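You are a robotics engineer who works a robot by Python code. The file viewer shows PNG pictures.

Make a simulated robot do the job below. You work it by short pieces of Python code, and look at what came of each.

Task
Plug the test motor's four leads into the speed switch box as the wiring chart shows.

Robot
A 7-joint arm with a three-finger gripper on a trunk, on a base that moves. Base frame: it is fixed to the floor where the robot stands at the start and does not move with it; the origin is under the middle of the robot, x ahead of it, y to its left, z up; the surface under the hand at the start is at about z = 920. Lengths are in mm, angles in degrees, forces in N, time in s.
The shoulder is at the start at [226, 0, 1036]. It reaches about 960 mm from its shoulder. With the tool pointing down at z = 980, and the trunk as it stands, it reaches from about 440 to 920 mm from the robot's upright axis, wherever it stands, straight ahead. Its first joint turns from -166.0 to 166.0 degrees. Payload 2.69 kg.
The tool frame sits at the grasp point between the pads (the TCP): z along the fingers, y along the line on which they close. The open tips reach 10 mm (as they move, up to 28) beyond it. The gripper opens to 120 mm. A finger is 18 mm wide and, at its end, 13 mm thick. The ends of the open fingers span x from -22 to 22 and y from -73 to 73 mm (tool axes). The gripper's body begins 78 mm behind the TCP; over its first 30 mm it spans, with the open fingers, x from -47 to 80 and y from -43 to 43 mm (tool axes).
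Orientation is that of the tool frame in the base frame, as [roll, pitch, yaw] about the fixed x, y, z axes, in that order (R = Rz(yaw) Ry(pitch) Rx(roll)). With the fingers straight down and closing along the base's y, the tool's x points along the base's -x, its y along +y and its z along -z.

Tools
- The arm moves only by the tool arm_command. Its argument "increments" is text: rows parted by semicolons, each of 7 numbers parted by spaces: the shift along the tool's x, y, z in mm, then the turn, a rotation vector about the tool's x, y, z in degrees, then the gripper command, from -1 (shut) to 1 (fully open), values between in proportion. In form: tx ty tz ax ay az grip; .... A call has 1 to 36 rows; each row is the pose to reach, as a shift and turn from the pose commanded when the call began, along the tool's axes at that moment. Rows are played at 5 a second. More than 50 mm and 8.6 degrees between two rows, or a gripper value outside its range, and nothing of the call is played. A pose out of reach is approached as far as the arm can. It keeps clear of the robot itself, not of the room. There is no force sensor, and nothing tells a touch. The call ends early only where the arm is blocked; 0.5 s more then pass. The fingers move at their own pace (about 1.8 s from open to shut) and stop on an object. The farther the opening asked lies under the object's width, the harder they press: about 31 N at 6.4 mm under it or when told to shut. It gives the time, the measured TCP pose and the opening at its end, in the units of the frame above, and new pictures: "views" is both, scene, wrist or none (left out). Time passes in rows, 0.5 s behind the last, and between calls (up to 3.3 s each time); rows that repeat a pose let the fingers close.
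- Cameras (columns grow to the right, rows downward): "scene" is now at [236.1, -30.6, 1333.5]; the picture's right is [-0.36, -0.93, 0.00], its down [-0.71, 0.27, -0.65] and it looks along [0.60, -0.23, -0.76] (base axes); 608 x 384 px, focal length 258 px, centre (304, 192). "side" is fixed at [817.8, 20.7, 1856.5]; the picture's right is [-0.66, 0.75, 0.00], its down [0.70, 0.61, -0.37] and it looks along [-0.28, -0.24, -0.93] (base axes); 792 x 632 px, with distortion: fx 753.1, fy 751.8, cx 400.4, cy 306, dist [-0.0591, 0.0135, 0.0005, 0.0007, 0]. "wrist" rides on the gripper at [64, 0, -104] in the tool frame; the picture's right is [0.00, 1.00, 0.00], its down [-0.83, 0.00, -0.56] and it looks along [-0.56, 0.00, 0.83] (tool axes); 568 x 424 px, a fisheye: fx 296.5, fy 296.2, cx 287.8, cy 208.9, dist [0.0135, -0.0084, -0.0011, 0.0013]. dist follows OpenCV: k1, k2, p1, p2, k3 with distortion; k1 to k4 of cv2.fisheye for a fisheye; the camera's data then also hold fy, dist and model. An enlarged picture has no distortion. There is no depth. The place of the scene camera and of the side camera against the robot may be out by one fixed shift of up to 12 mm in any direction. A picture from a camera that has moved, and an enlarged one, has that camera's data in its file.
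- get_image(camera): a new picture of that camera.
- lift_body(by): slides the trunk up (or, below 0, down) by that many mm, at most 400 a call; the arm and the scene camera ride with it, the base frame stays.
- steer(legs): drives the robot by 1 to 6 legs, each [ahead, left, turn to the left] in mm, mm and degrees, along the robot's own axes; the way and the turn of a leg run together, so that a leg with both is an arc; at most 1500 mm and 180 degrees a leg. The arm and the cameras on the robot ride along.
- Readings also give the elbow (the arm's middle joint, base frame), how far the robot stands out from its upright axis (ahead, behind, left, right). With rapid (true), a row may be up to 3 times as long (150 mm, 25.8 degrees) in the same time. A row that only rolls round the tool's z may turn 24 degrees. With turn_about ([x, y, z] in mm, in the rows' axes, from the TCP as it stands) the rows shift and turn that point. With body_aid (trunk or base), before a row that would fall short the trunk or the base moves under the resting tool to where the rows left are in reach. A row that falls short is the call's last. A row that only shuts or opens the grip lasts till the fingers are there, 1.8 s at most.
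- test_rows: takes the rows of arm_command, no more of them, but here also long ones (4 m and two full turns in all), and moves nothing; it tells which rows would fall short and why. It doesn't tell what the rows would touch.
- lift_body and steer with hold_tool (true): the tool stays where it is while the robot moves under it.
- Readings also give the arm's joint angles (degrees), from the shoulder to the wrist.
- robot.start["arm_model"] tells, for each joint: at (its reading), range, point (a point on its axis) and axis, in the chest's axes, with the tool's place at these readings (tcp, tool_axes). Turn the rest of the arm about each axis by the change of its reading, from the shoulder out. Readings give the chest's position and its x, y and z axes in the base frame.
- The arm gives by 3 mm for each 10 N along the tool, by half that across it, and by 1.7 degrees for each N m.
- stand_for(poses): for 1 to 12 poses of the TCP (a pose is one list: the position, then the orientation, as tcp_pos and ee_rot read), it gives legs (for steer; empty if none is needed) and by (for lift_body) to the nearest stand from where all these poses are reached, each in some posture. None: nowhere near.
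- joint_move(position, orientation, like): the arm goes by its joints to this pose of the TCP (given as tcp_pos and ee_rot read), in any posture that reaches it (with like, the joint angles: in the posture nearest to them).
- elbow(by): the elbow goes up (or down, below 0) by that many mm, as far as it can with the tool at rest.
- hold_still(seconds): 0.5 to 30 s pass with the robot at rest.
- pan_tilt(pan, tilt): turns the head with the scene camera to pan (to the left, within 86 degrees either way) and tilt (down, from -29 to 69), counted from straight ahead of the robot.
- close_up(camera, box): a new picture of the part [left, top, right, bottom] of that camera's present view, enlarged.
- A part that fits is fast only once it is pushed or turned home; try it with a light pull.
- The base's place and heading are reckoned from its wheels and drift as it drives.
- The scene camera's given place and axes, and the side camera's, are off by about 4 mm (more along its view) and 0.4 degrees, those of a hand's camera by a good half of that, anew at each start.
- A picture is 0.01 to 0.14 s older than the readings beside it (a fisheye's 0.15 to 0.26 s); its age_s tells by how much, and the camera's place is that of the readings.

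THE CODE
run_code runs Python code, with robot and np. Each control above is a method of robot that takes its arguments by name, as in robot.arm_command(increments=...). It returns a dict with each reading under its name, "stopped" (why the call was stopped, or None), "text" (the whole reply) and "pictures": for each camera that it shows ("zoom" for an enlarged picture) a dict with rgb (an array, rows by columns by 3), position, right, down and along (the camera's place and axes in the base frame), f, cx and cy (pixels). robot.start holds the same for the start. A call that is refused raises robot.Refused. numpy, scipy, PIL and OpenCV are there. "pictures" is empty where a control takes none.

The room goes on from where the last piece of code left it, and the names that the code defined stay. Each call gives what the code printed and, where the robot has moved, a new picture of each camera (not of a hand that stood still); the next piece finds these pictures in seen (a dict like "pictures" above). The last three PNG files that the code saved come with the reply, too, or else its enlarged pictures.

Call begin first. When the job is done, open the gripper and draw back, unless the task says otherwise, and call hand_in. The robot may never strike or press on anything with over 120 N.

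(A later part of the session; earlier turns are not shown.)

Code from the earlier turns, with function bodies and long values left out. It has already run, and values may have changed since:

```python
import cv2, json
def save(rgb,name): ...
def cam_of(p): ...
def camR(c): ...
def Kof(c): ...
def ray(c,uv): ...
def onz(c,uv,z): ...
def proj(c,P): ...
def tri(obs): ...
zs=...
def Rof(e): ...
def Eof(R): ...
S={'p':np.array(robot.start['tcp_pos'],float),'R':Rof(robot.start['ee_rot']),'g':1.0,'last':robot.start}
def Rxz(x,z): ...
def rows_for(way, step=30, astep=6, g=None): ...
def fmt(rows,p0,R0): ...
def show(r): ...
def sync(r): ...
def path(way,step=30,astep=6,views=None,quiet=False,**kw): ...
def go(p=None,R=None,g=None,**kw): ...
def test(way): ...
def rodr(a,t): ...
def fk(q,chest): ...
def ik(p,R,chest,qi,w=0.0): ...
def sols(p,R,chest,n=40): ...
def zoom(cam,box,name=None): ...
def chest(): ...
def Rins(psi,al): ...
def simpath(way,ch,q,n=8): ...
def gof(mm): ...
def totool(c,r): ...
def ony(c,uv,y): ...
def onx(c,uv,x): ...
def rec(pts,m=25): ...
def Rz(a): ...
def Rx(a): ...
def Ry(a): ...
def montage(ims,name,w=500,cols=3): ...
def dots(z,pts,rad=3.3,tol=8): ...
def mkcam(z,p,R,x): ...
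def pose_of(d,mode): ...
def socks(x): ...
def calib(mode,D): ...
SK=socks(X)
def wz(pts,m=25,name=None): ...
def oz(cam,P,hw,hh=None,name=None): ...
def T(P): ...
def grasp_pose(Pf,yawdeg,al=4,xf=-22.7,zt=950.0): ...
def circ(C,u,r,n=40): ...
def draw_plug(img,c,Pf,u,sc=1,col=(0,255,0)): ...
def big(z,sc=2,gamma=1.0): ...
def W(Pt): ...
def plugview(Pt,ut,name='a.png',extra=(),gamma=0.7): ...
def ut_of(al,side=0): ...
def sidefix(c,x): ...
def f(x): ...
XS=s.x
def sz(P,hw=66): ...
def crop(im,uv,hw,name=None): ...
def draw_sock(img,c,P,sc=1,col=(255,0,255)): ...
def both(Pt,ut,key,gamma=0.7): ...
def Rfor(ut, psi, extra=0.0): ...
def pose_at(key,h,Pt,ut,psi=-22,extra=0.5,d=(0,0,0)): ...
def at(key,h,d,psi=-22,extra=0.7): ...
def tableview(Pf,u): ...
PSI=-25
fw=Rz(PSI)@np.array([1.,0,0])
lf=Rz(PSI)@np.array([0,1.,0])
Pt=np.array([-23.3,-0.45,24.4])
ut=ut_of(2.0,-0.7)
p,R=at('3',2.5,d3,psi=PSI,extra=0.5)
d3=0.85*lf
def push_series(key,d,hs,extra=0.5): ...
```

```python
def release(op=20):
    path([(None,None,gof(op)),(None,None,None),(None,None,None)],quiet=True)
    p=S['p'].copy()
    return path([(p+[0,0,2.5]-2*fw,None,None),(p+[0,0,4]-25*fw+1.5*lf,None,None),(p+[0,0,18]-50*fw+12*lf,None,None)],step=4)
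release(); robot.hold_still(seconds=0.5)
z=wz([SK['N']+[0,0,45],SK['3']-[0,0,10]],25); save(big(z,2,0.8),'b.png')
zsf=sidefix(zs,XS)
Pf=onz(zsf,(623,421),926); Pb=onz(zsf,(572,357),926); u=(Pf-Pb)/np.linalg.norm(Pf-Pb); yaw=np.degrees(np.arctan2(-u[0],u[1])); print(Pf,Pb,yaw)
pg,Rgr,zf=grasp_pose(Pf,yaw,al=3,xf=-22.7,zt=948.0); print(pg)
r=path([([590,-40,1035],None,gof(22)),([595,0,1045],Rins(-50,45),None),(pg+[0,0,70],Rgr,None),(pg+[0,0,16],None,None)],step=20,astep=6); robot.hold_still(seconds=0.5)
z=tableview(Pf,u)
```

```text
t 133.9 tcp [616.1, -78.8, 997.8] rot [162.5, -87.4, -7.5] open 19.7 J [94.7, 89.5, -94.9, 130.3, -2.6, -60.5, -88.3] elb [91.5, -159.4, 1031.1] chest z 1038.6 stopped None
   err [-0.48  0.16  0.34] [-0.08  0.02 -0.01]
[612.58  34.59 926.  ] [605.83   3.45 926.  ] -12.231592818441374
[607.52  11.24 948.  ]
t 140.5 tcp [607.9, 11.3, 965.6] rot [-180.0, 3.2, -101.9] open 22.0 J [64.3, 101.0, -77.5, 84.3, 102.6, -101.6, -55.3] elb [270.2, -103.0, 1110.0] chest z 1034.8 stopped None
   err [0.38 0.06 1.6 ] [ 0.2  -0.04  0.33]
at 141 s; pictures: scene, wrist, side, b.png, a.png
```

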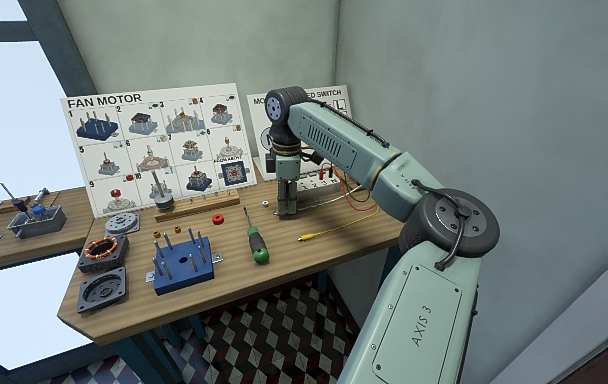

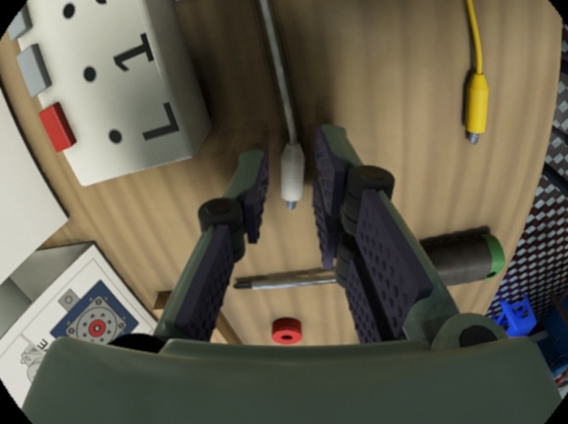

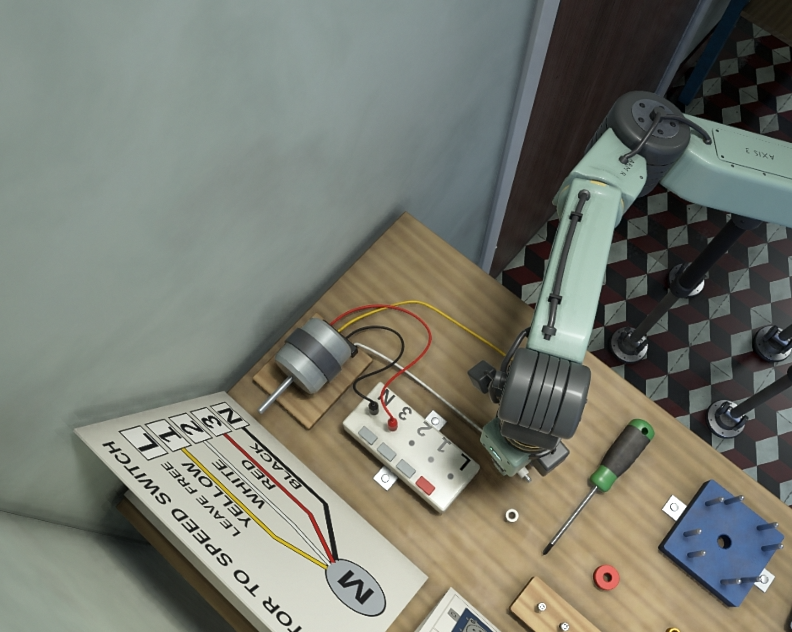

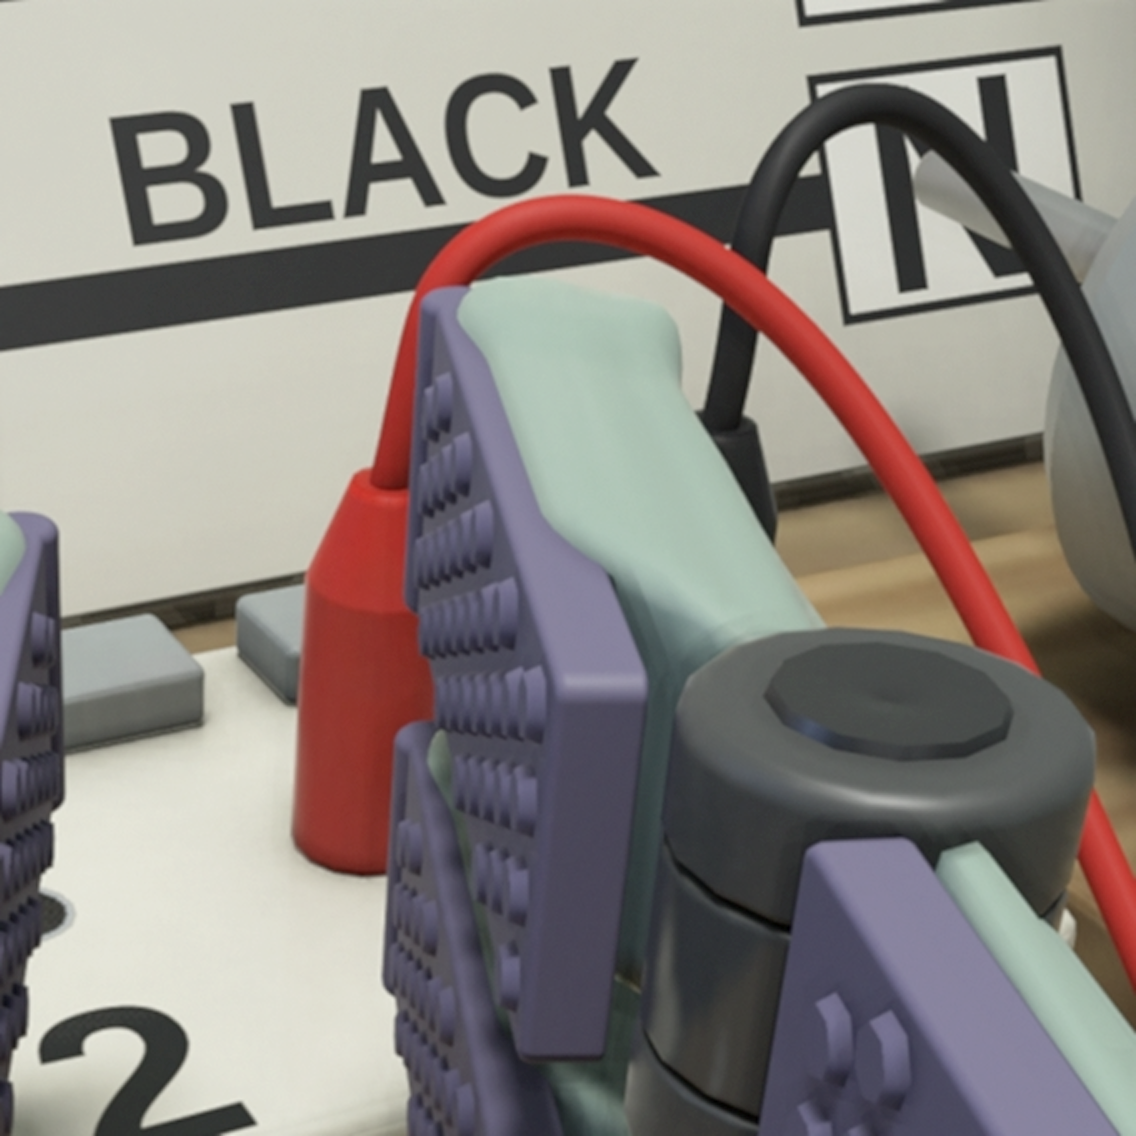

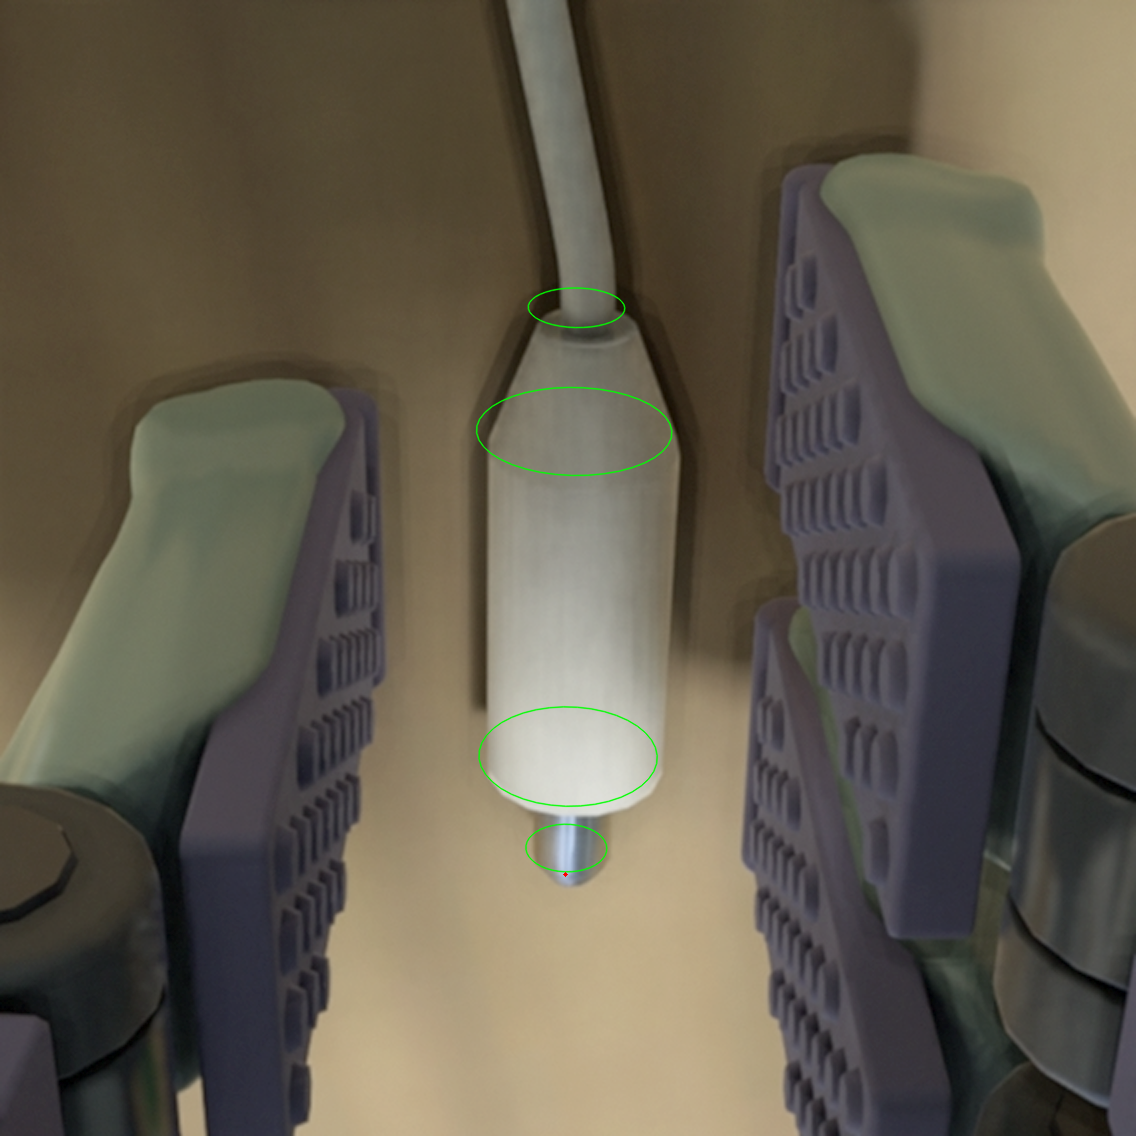

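```python
Pf=Pf+0.8*u+0.5*Rgr[:,1]; yaw=yaw-0.5
pg,Rgr,zf=grasp_pose(Pf,yaw,al=3,xf=-22.7,zt=947.7)
path([(pg+[0,0,4],Rgr,None)],step=3,quiet=True); go(pg,step=1)
r=path([(None,None,-1.0),(None,None,None),(None,None,None),(None,None,None)])
go(pg+[0,0,8],step=2,quiet=True); go(pg+[-8,-15,40],step=8); r=robot.hold_still(seconds=0.5)
z=plugview(Pt,ut)
s1=oz('scene',S['p']+[0,-60,-20],70); save(big(s1,2,0.8),'b.png')
```

```text
t 143.1 tcp [606.6, 10.6, 948.9] rot [-180.0, 3.1, -102.5] open 22.0 J [64.7, 99.6, -78.1, 85.6, 101.5, -100.6, -54.3] elb [266.3, -104.2, 1099.6] chest z 1034.8 stopped None
   err [-0.4  -1.59  1.2 ] [ 0.1  -0.02  0.23]
t 144.7 tcp [607.2, 11.8, 947.9] rot [180.0, 3.1, -102.7] open 12.0 J [64.7, 99.5, -78.2, 85.7, 101.4, -100.6, -54.0] elb [272.0, -104.1, 1102.7] chest z 1034.7 stopped None
   err [ 0.2  -0.39  0.2 ] [ 0.1  -0.02  0.03]
t 147.3 tcp [598.8, -3.3, 987.6] rot [180.0, 3.1, -102.7] open 12.0 J [65.7, 102.6, -75.8, 83.0, 103.9, -103.7, -56.3] elb [259.5, -103.0, 1120.9] chest z 1033.0 stopped None
   err [-0.2  -0.49 -0.1 ] [ 0.1  -0.02  0.03]
at 148 s; pictures: scene, wrist, side, a.png, b.png
```

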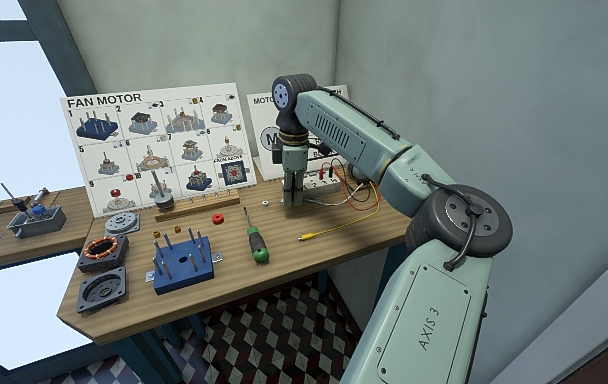

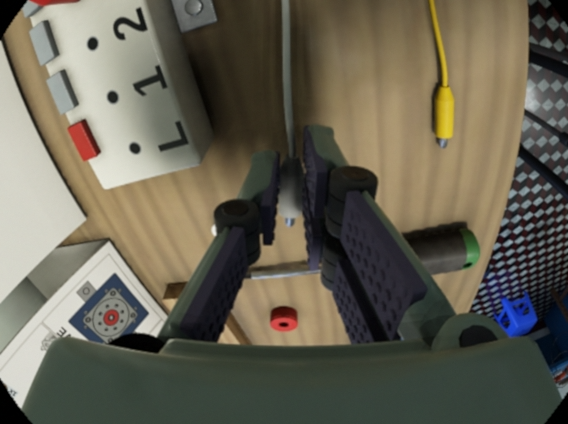

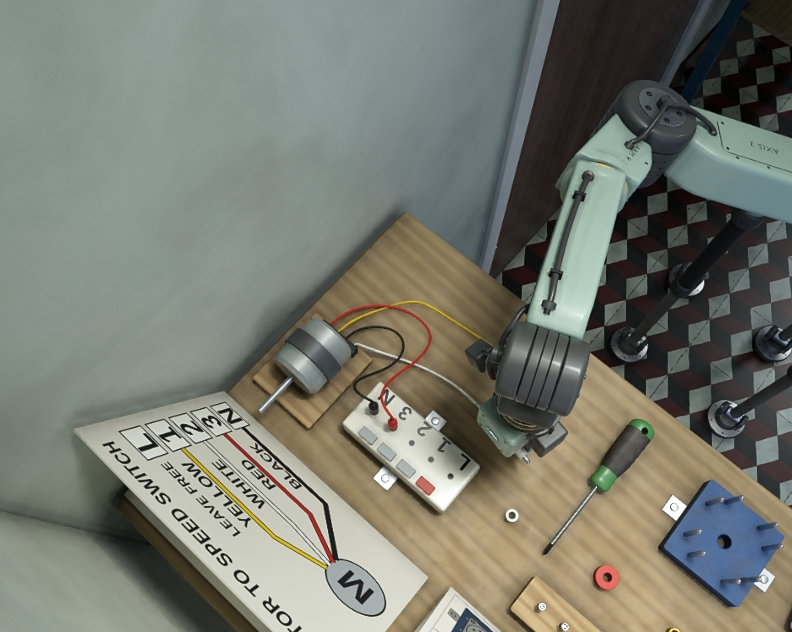

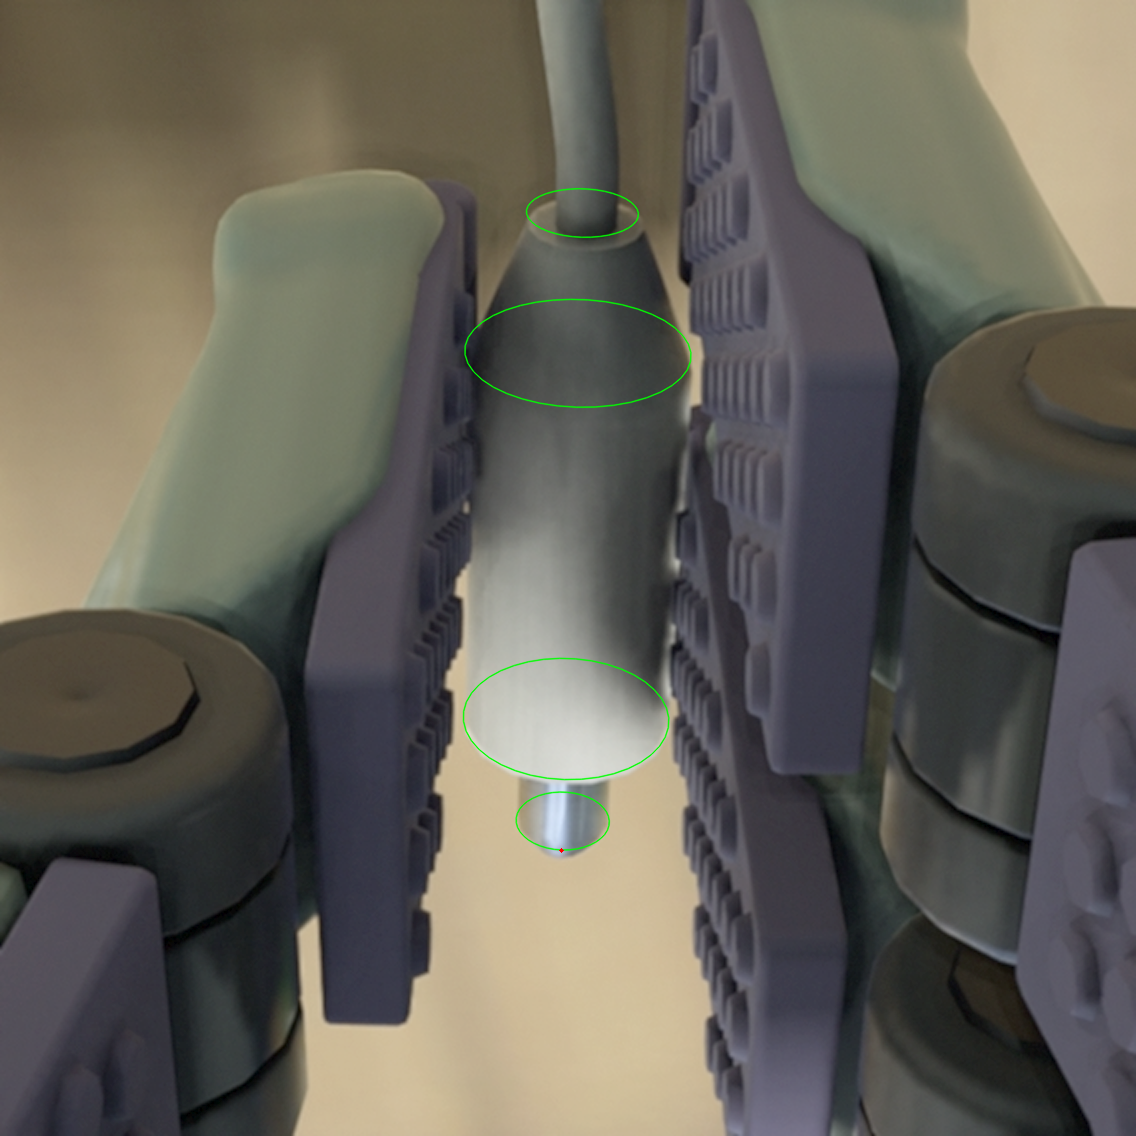

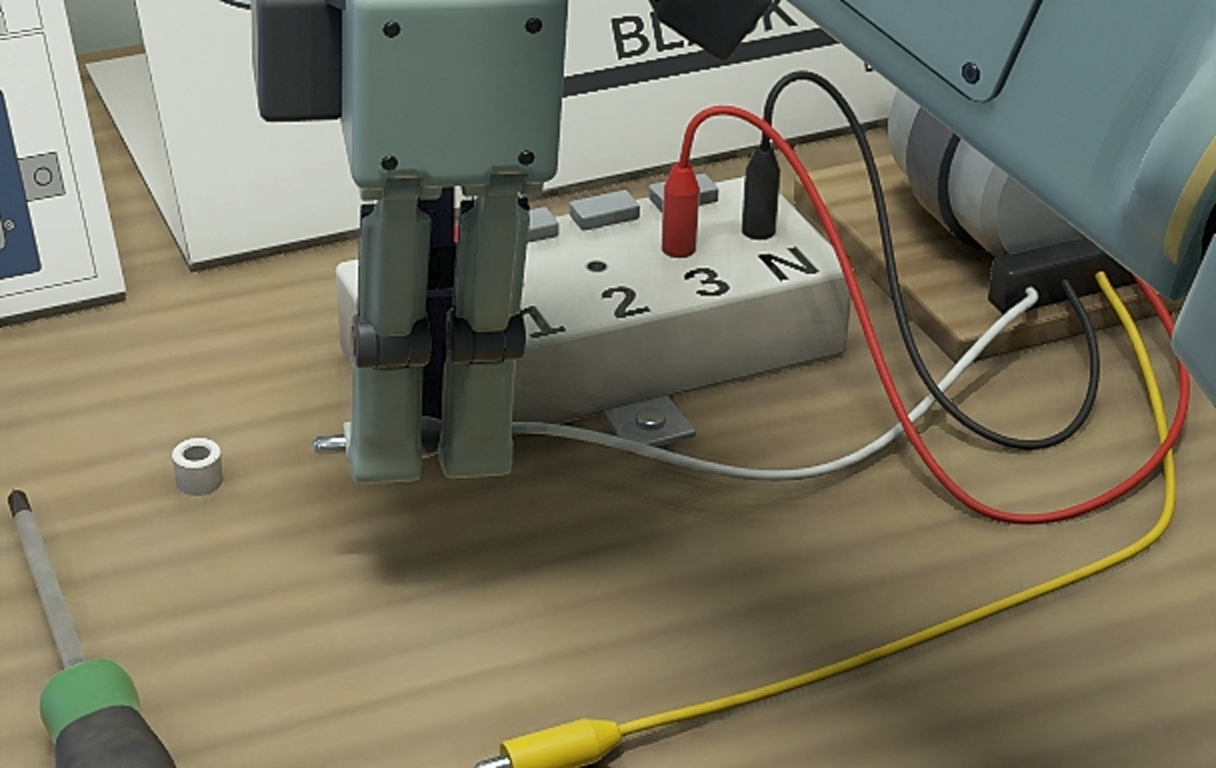

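```python
Pt=np.array([-23.3,-0.4,24.1]); ut=ut_of(2.0,-0.7)
d2=0.8*lf
p,R=at('2',6,d2,psi=PSI,extra=0.5)
r=path([([598,-62,1000],None,None),([606,-72,1010],Rins(-52,45),None),([620,-70,1006],R,None)],step=10,astep=4)
s1=oz('scene',[640,-130,970],55); save(big(s1,2,0.8),'c.png')
r=path([(p+[0,0,6]-10*fw,None,None),(p,None,None)],step=5)
robot.hold_still(seconds=0.5)
z,s=both(Pt,ut,'2')
```

```text
t 156.1 tcp [620.8, -70.1, 1006.1] rot [162.2, -87.4, -7.2] open 12.0 J [93.1, 94.6, -95.5, 130.6, -1.0, -61.9, -84.0] elb [100.8, -161.1, 1062.8] chest z 1035.7 stopped None
   err [ 0.8 -0.1  0.1] [-0.1   0.02 -0.01]
t 158.4 tcp [656.0, -81.3, 995.5] rot [162.2, -87.3, -7.2] open 12.0 J [88.4, 93.3, -96.5, 123.5, -2.1, -59.5, -83.9] elb [129.5, -156.8, 1053.6] chest z 1035.7 stopped None
   err [-1.12 -0.19 -0.45] [-0.08  0.12 -0.01]
at 159 s; pictures: scene, wrist, side, c.png, a.png, b.png
```

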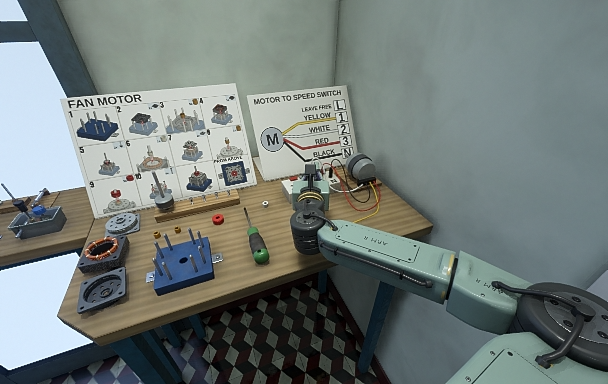

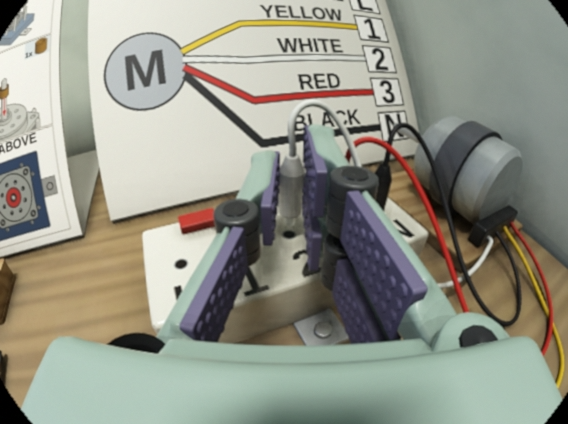

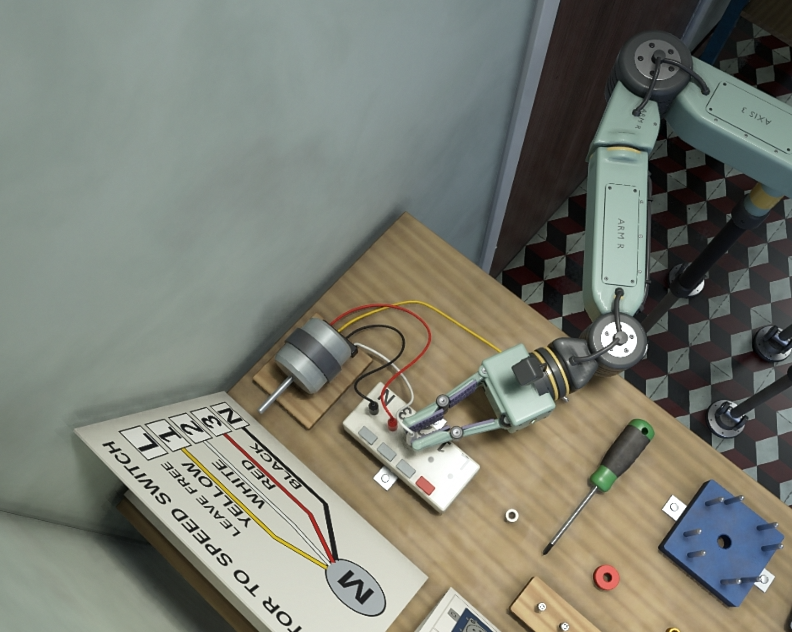

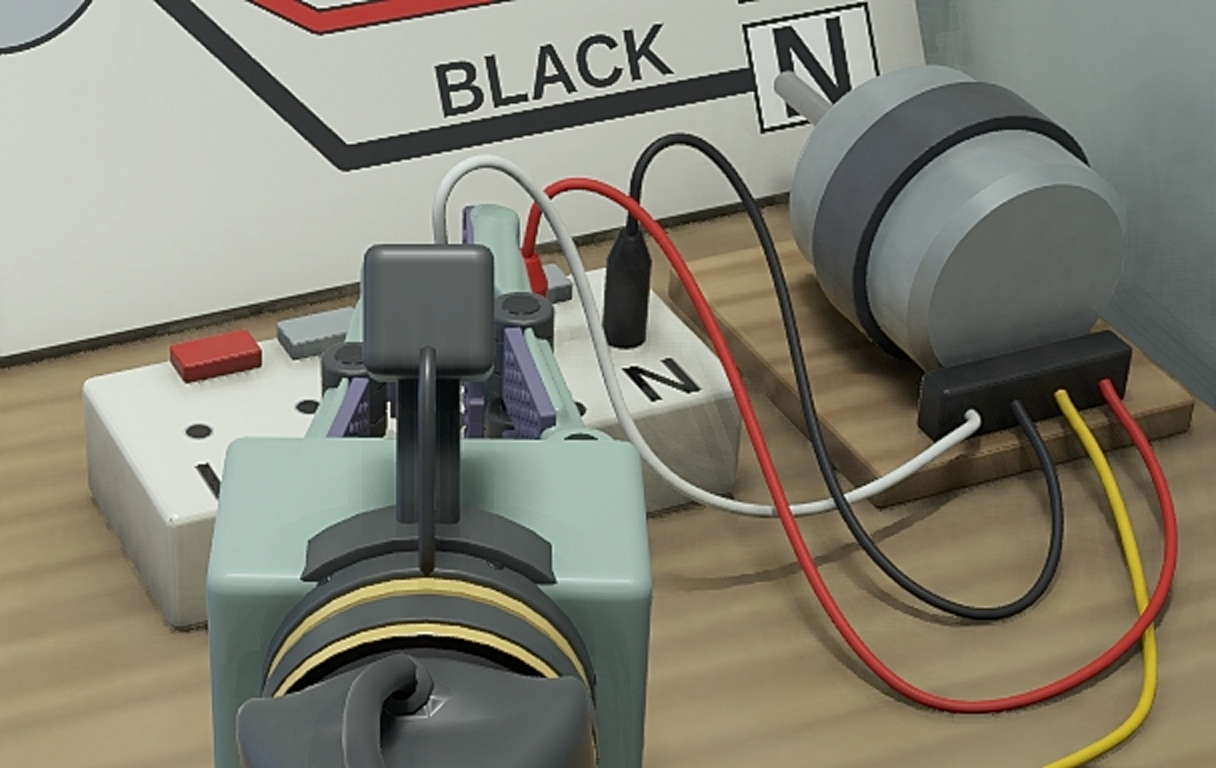

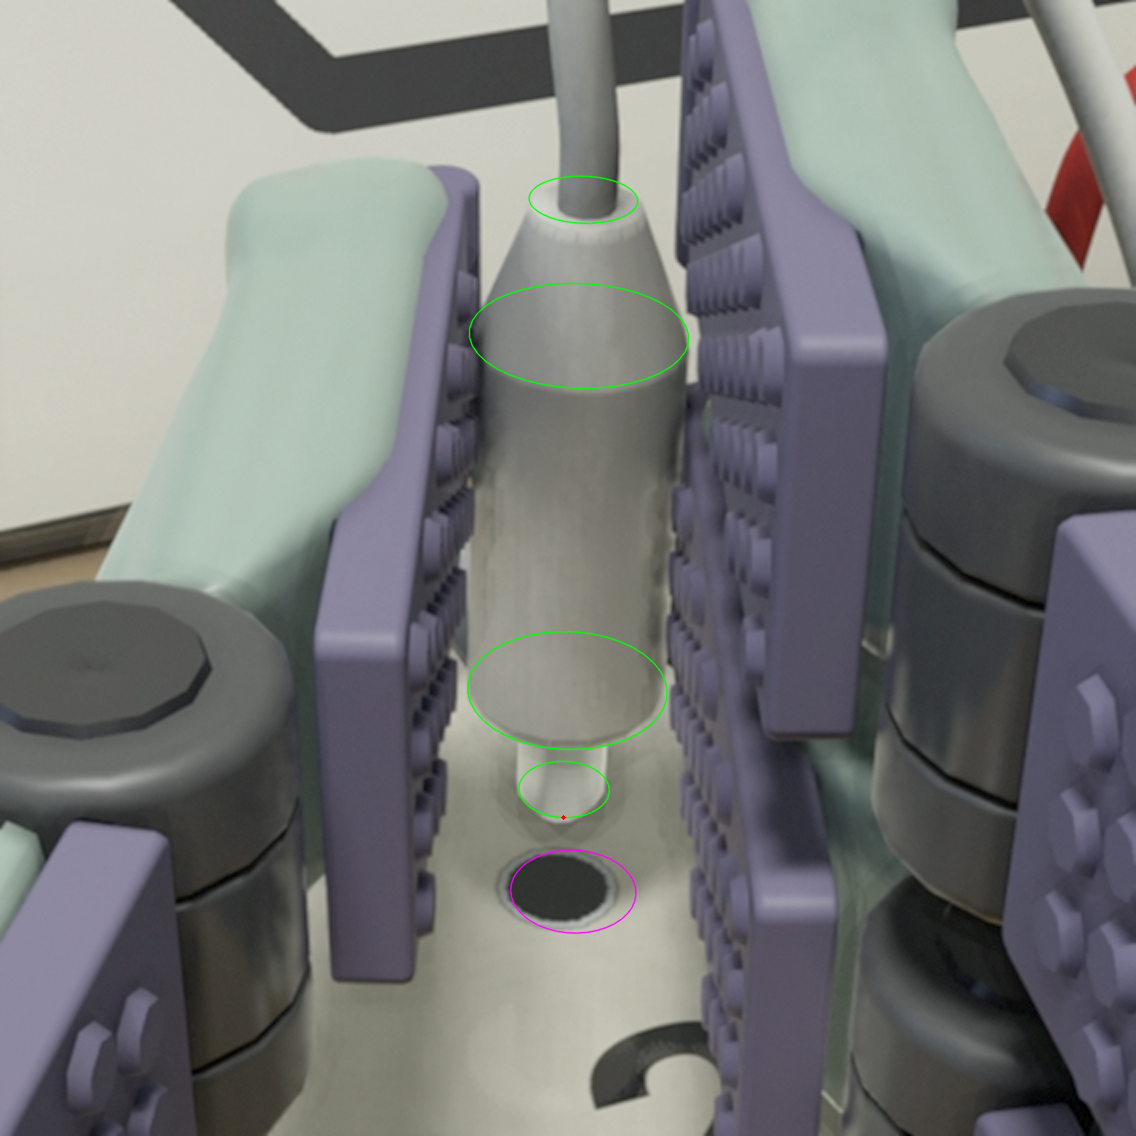

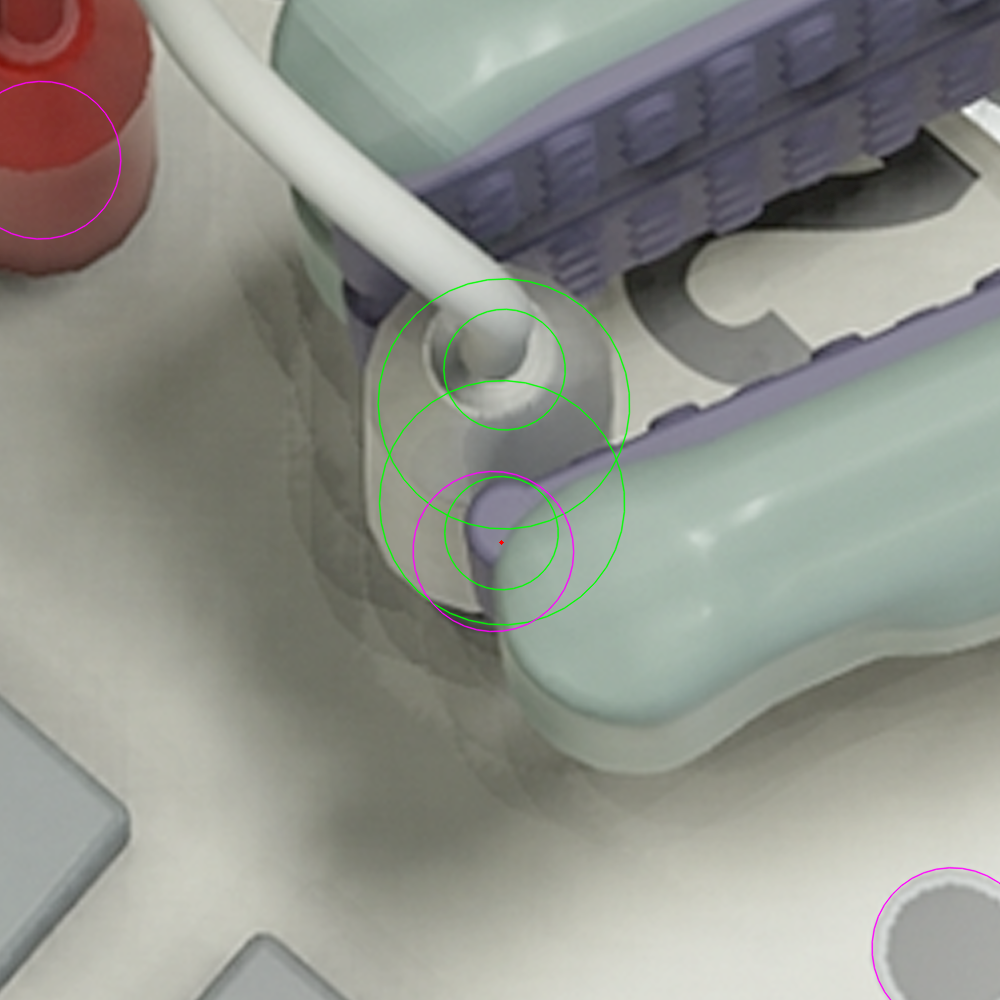

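```python
d2=0.85*lf-0.35*fw
path([(at('2',2,d2,psi=PSI,extra=0.5)[0],R,None),(None,None,None),(at('2',-6,d2,psi=PSI,extra=0.5)[0],R,None)],step=1); robot.hold_still(seconds=0.5)
z,s=both(Pt,ut,'2')
```

```text
t 161.8 tcp [656.3, -81.9, 986.8] rot [159.9, -87.6, -4.8] open 12.0 J [88.3, 92.6, -97.9, 123.4, -4.3, -59.7, -82.9] elb [133.8, -158.9, 1047.4] chest z 1035.3 stopped None
   err [-0.53 -0.98  2.85] [-0.22 -0.17  0.09]
at 162 s; pictures: scene, wrist, side, a.png, b.png
```

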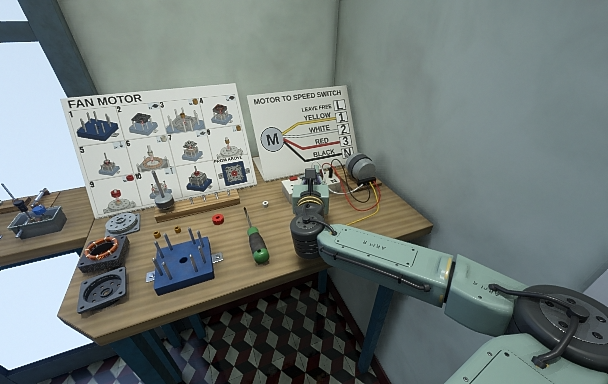

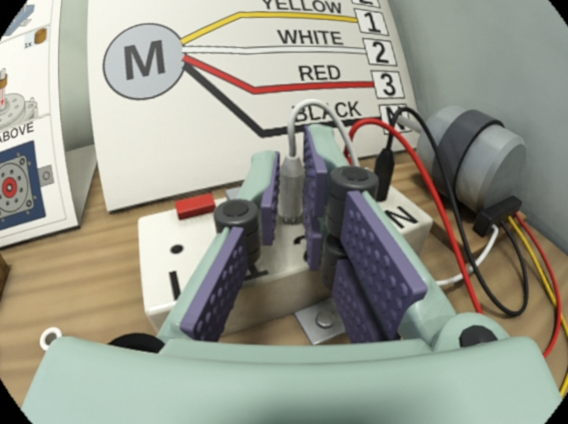

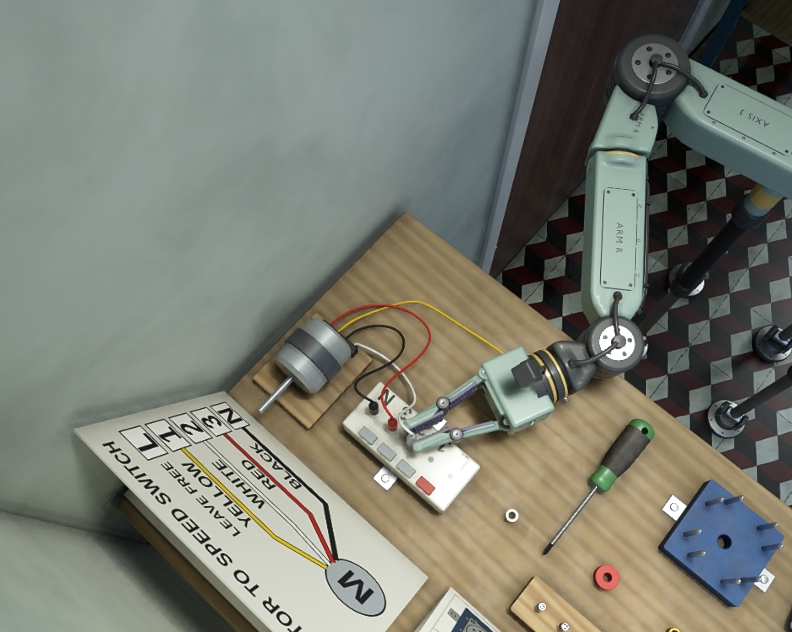

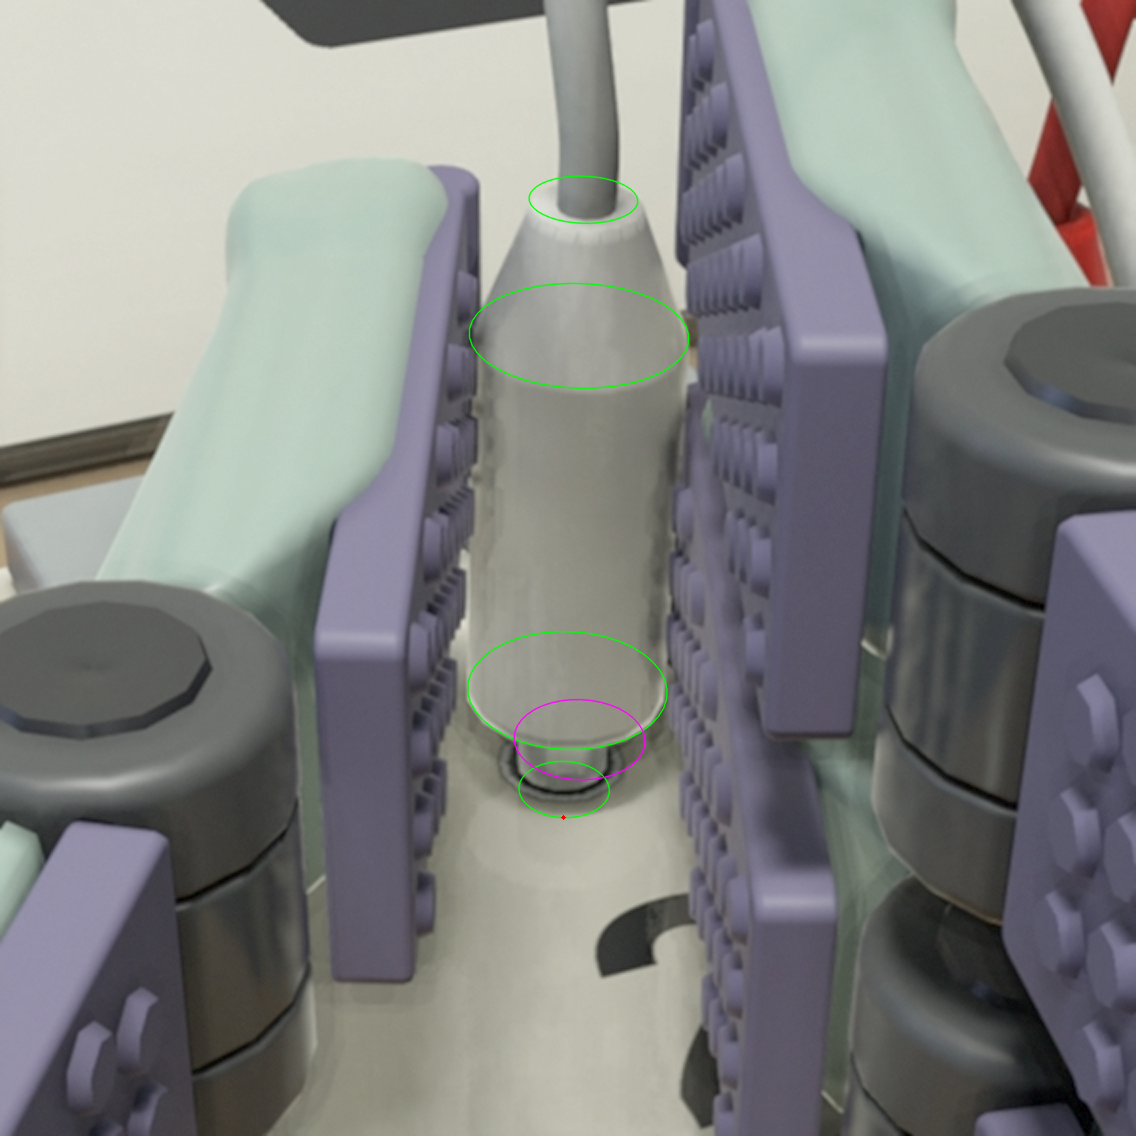

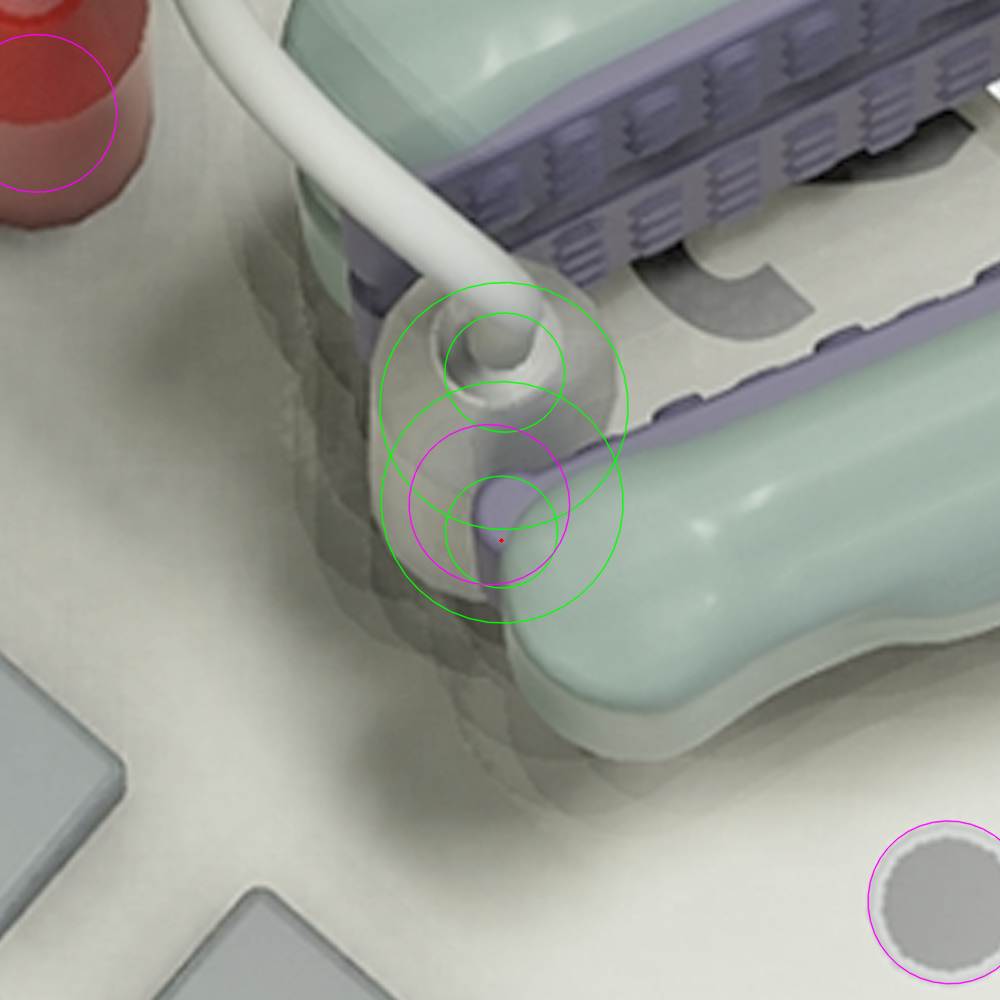

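```python
ims=push_series('2',d2,[-14,-17,-8,-16])
```

```text
t 164.2 tcp [655.8, -81.4, 979.9] rot [155.7, -87.9, -0.5] open 12.0 J [88.2, 91.8, -98.6, 123.2, -5.7, -59.8, -82.6] elb [129.9, -157.1, 1041.9] chest z 1035.3 stopped None
   err [-1.03 -0.48  3.95] [-0.4  -0.46  0.19]
t 165.4 tcp [655.7, -81.3, 979.5] rot [150.5, -88.2, 4.8] open 12.0 J [88.2, 91.5, -98.8, 123.1, -6.4, -59.8, -82.4] elb [132.6, -159.1, 1039.5] chest z 1034.9 stopped None
   err [-1.13 -0.38  6.55] [-0.56 -0.77  0.29]
t 167.9 tcp [656.2, -81.6, 980.0] rot [163.4, -87.0, -8.3] open 12.0 J [88.2, 92.3, -98.3, 123.3, -4.2, -59.7, -82.9] elb [134.7, -155.9, 1043.6] chest z 1035.1 stopped None
   err [-0.63 -0.68 -1.95] [0.02 0.41 0.09]
t 170.2 tcp [655.8, -81.4, 979.6] rot [152.9, -88.0, 2.4] open 12.0 J [88.2, 91.6, -98.7, 123.2, -6.1, -59.8, -82.6] elb [129.7, -159.8, 1041.2] chest z 1035.2 stopped None
   err [-1.03 -0.48  5.65] [-0.49 -0.56  0.29]
at 171 s; pictures: scene, wrist, side, a.png
```

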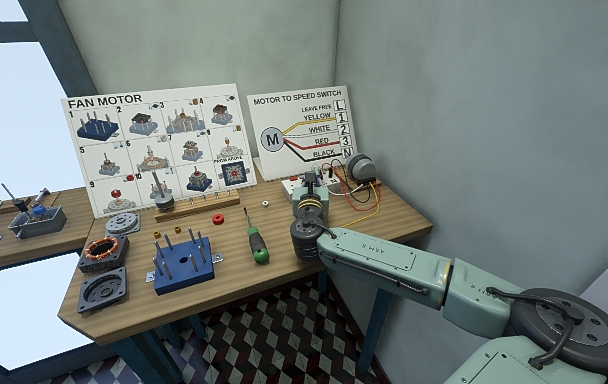

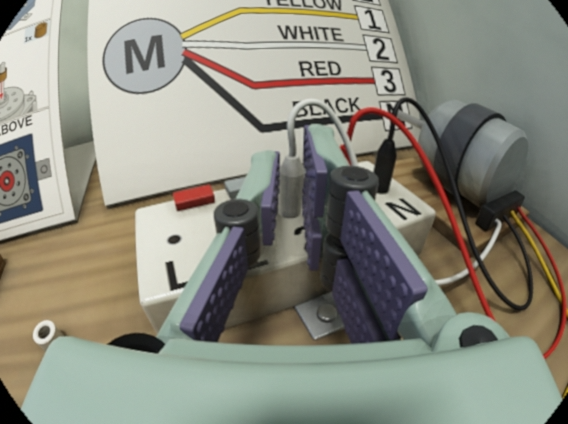

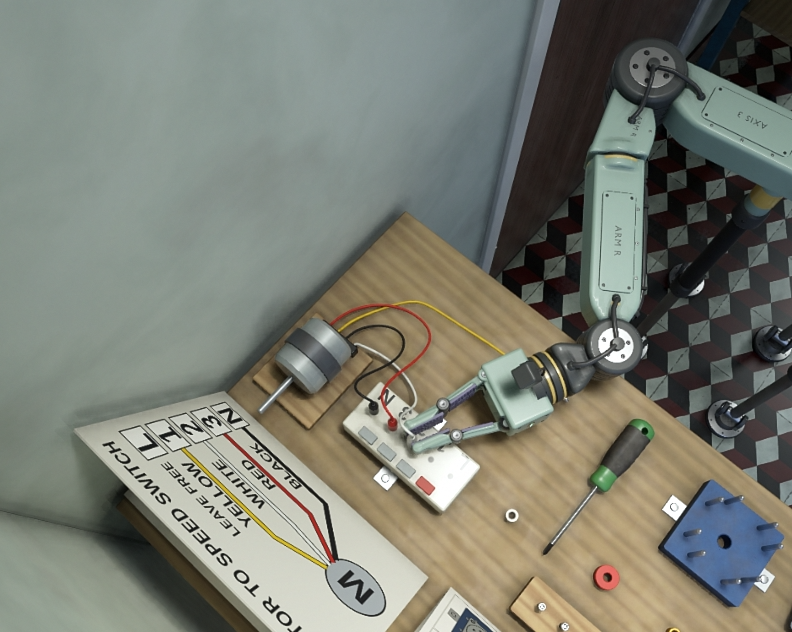

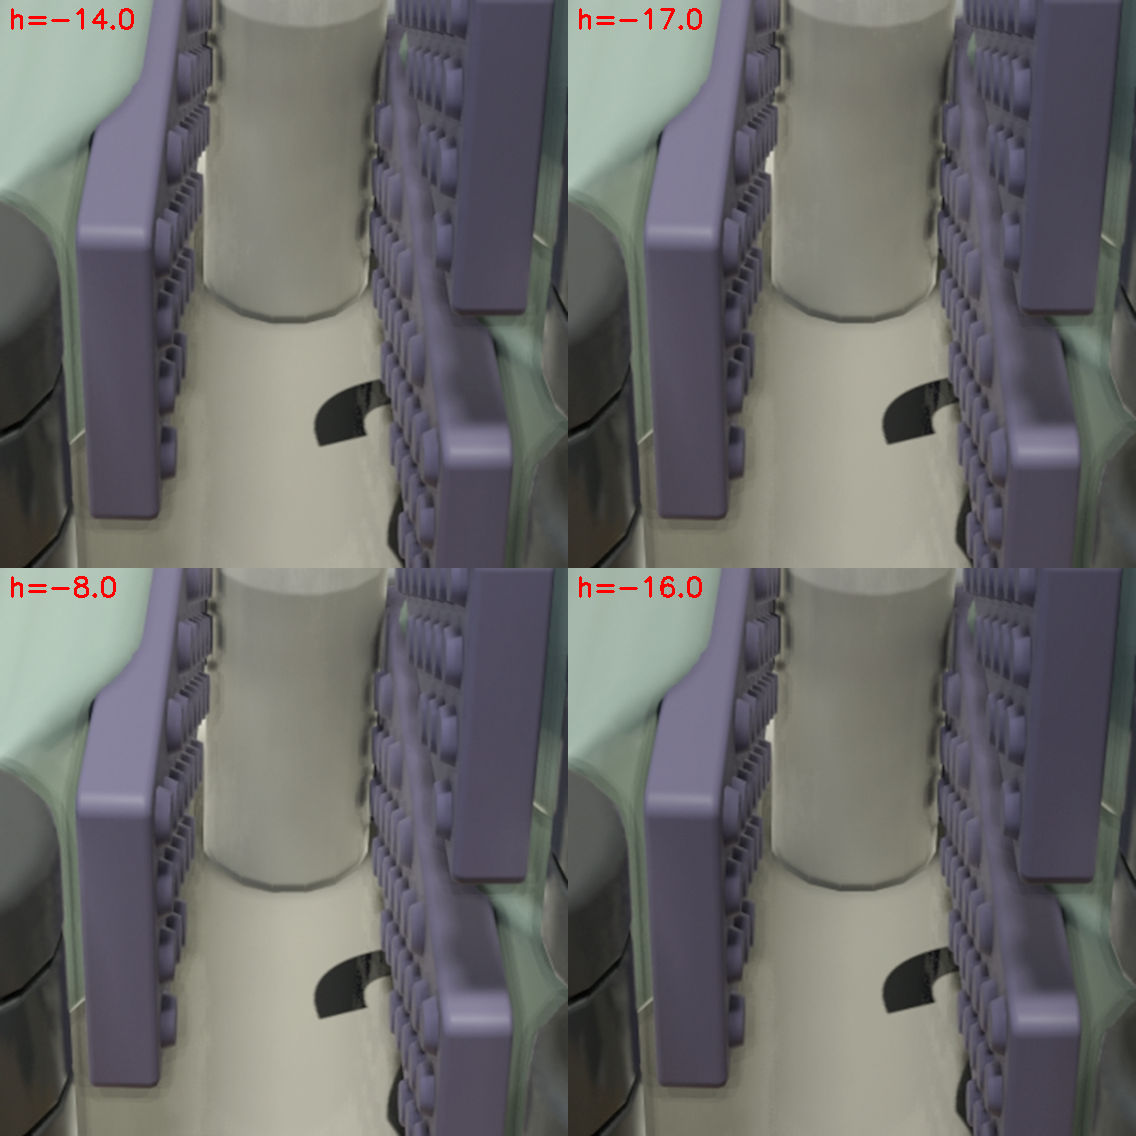

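```python
go(at('2',-10.5,d2,psi=PSI,extra=0.5)[0],step=1.5,quiet=True)
release(19); robot.hold_still(seconds=0.5)
s1=oz('scene',[640,-130,970],55); save(big(s1,2,0.8),'b.png')
Pf=np.array([504.5,10.2,926.]); yaw=0.0; u=Rz(yaw)@np.array([0,1.,0])
pg,Rgr,zf=grasp_pose(Pf,yaw,al=3,xf=-22.7,zt=948.0); print(pg)
r=path([([580,-35,1035],None,gof(22)),([550,-10,1045],Rins(-50,45),None),(pg+[0,0,70],Rgr,None),(pg+[0,0,16],None,None)],step=20,astep=6); robot.hold_still(seconds=0.5)
z=tableview(Pf,u)
sdd=sidefix(robot.start['pictures']['side'],XS); print('screwdriver handle',onz(sdd,(645,425),935),onz(sdd,(633,420),935),onz(sdd,(603,480),932))
```

```text
t 176.1 tcp [618.2, -50.8, 997.7] rot [160.1, -87.5, -5.1] open 18.8 J [91.4, 93.8, -96.6, 132.8, -2.5, -65.8, -83.8] elb [113.9, -156.5, 1054.7] chest z 1035.6 stopped None
   err [ 1.62 -1.89  0.25] [-0.2  -0.07 -0.01]
[504.5  -13.69 948.  ]
t 182.1 tcp [504.8, -14.0, 962.9] rot [-180.0, 3.0, -89.9] open 21.6 J [81.8, 103.3, -76.1, 102.9, 109.1, -98.9, -65.6] elb [170.0, -137.5, 1126.3] chest z 1033.2 stopped None
   err [ 0.3  -0.31 -1.1 ] [ 0.  -0.   0.1]
screwdriver handle [469.13 109.58 935.  ] [473.69  94.63 935.  ] [557.18 109.69 932.  ]
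at 183 s; pictures: scene, wrist, side, b.png, a.png
```

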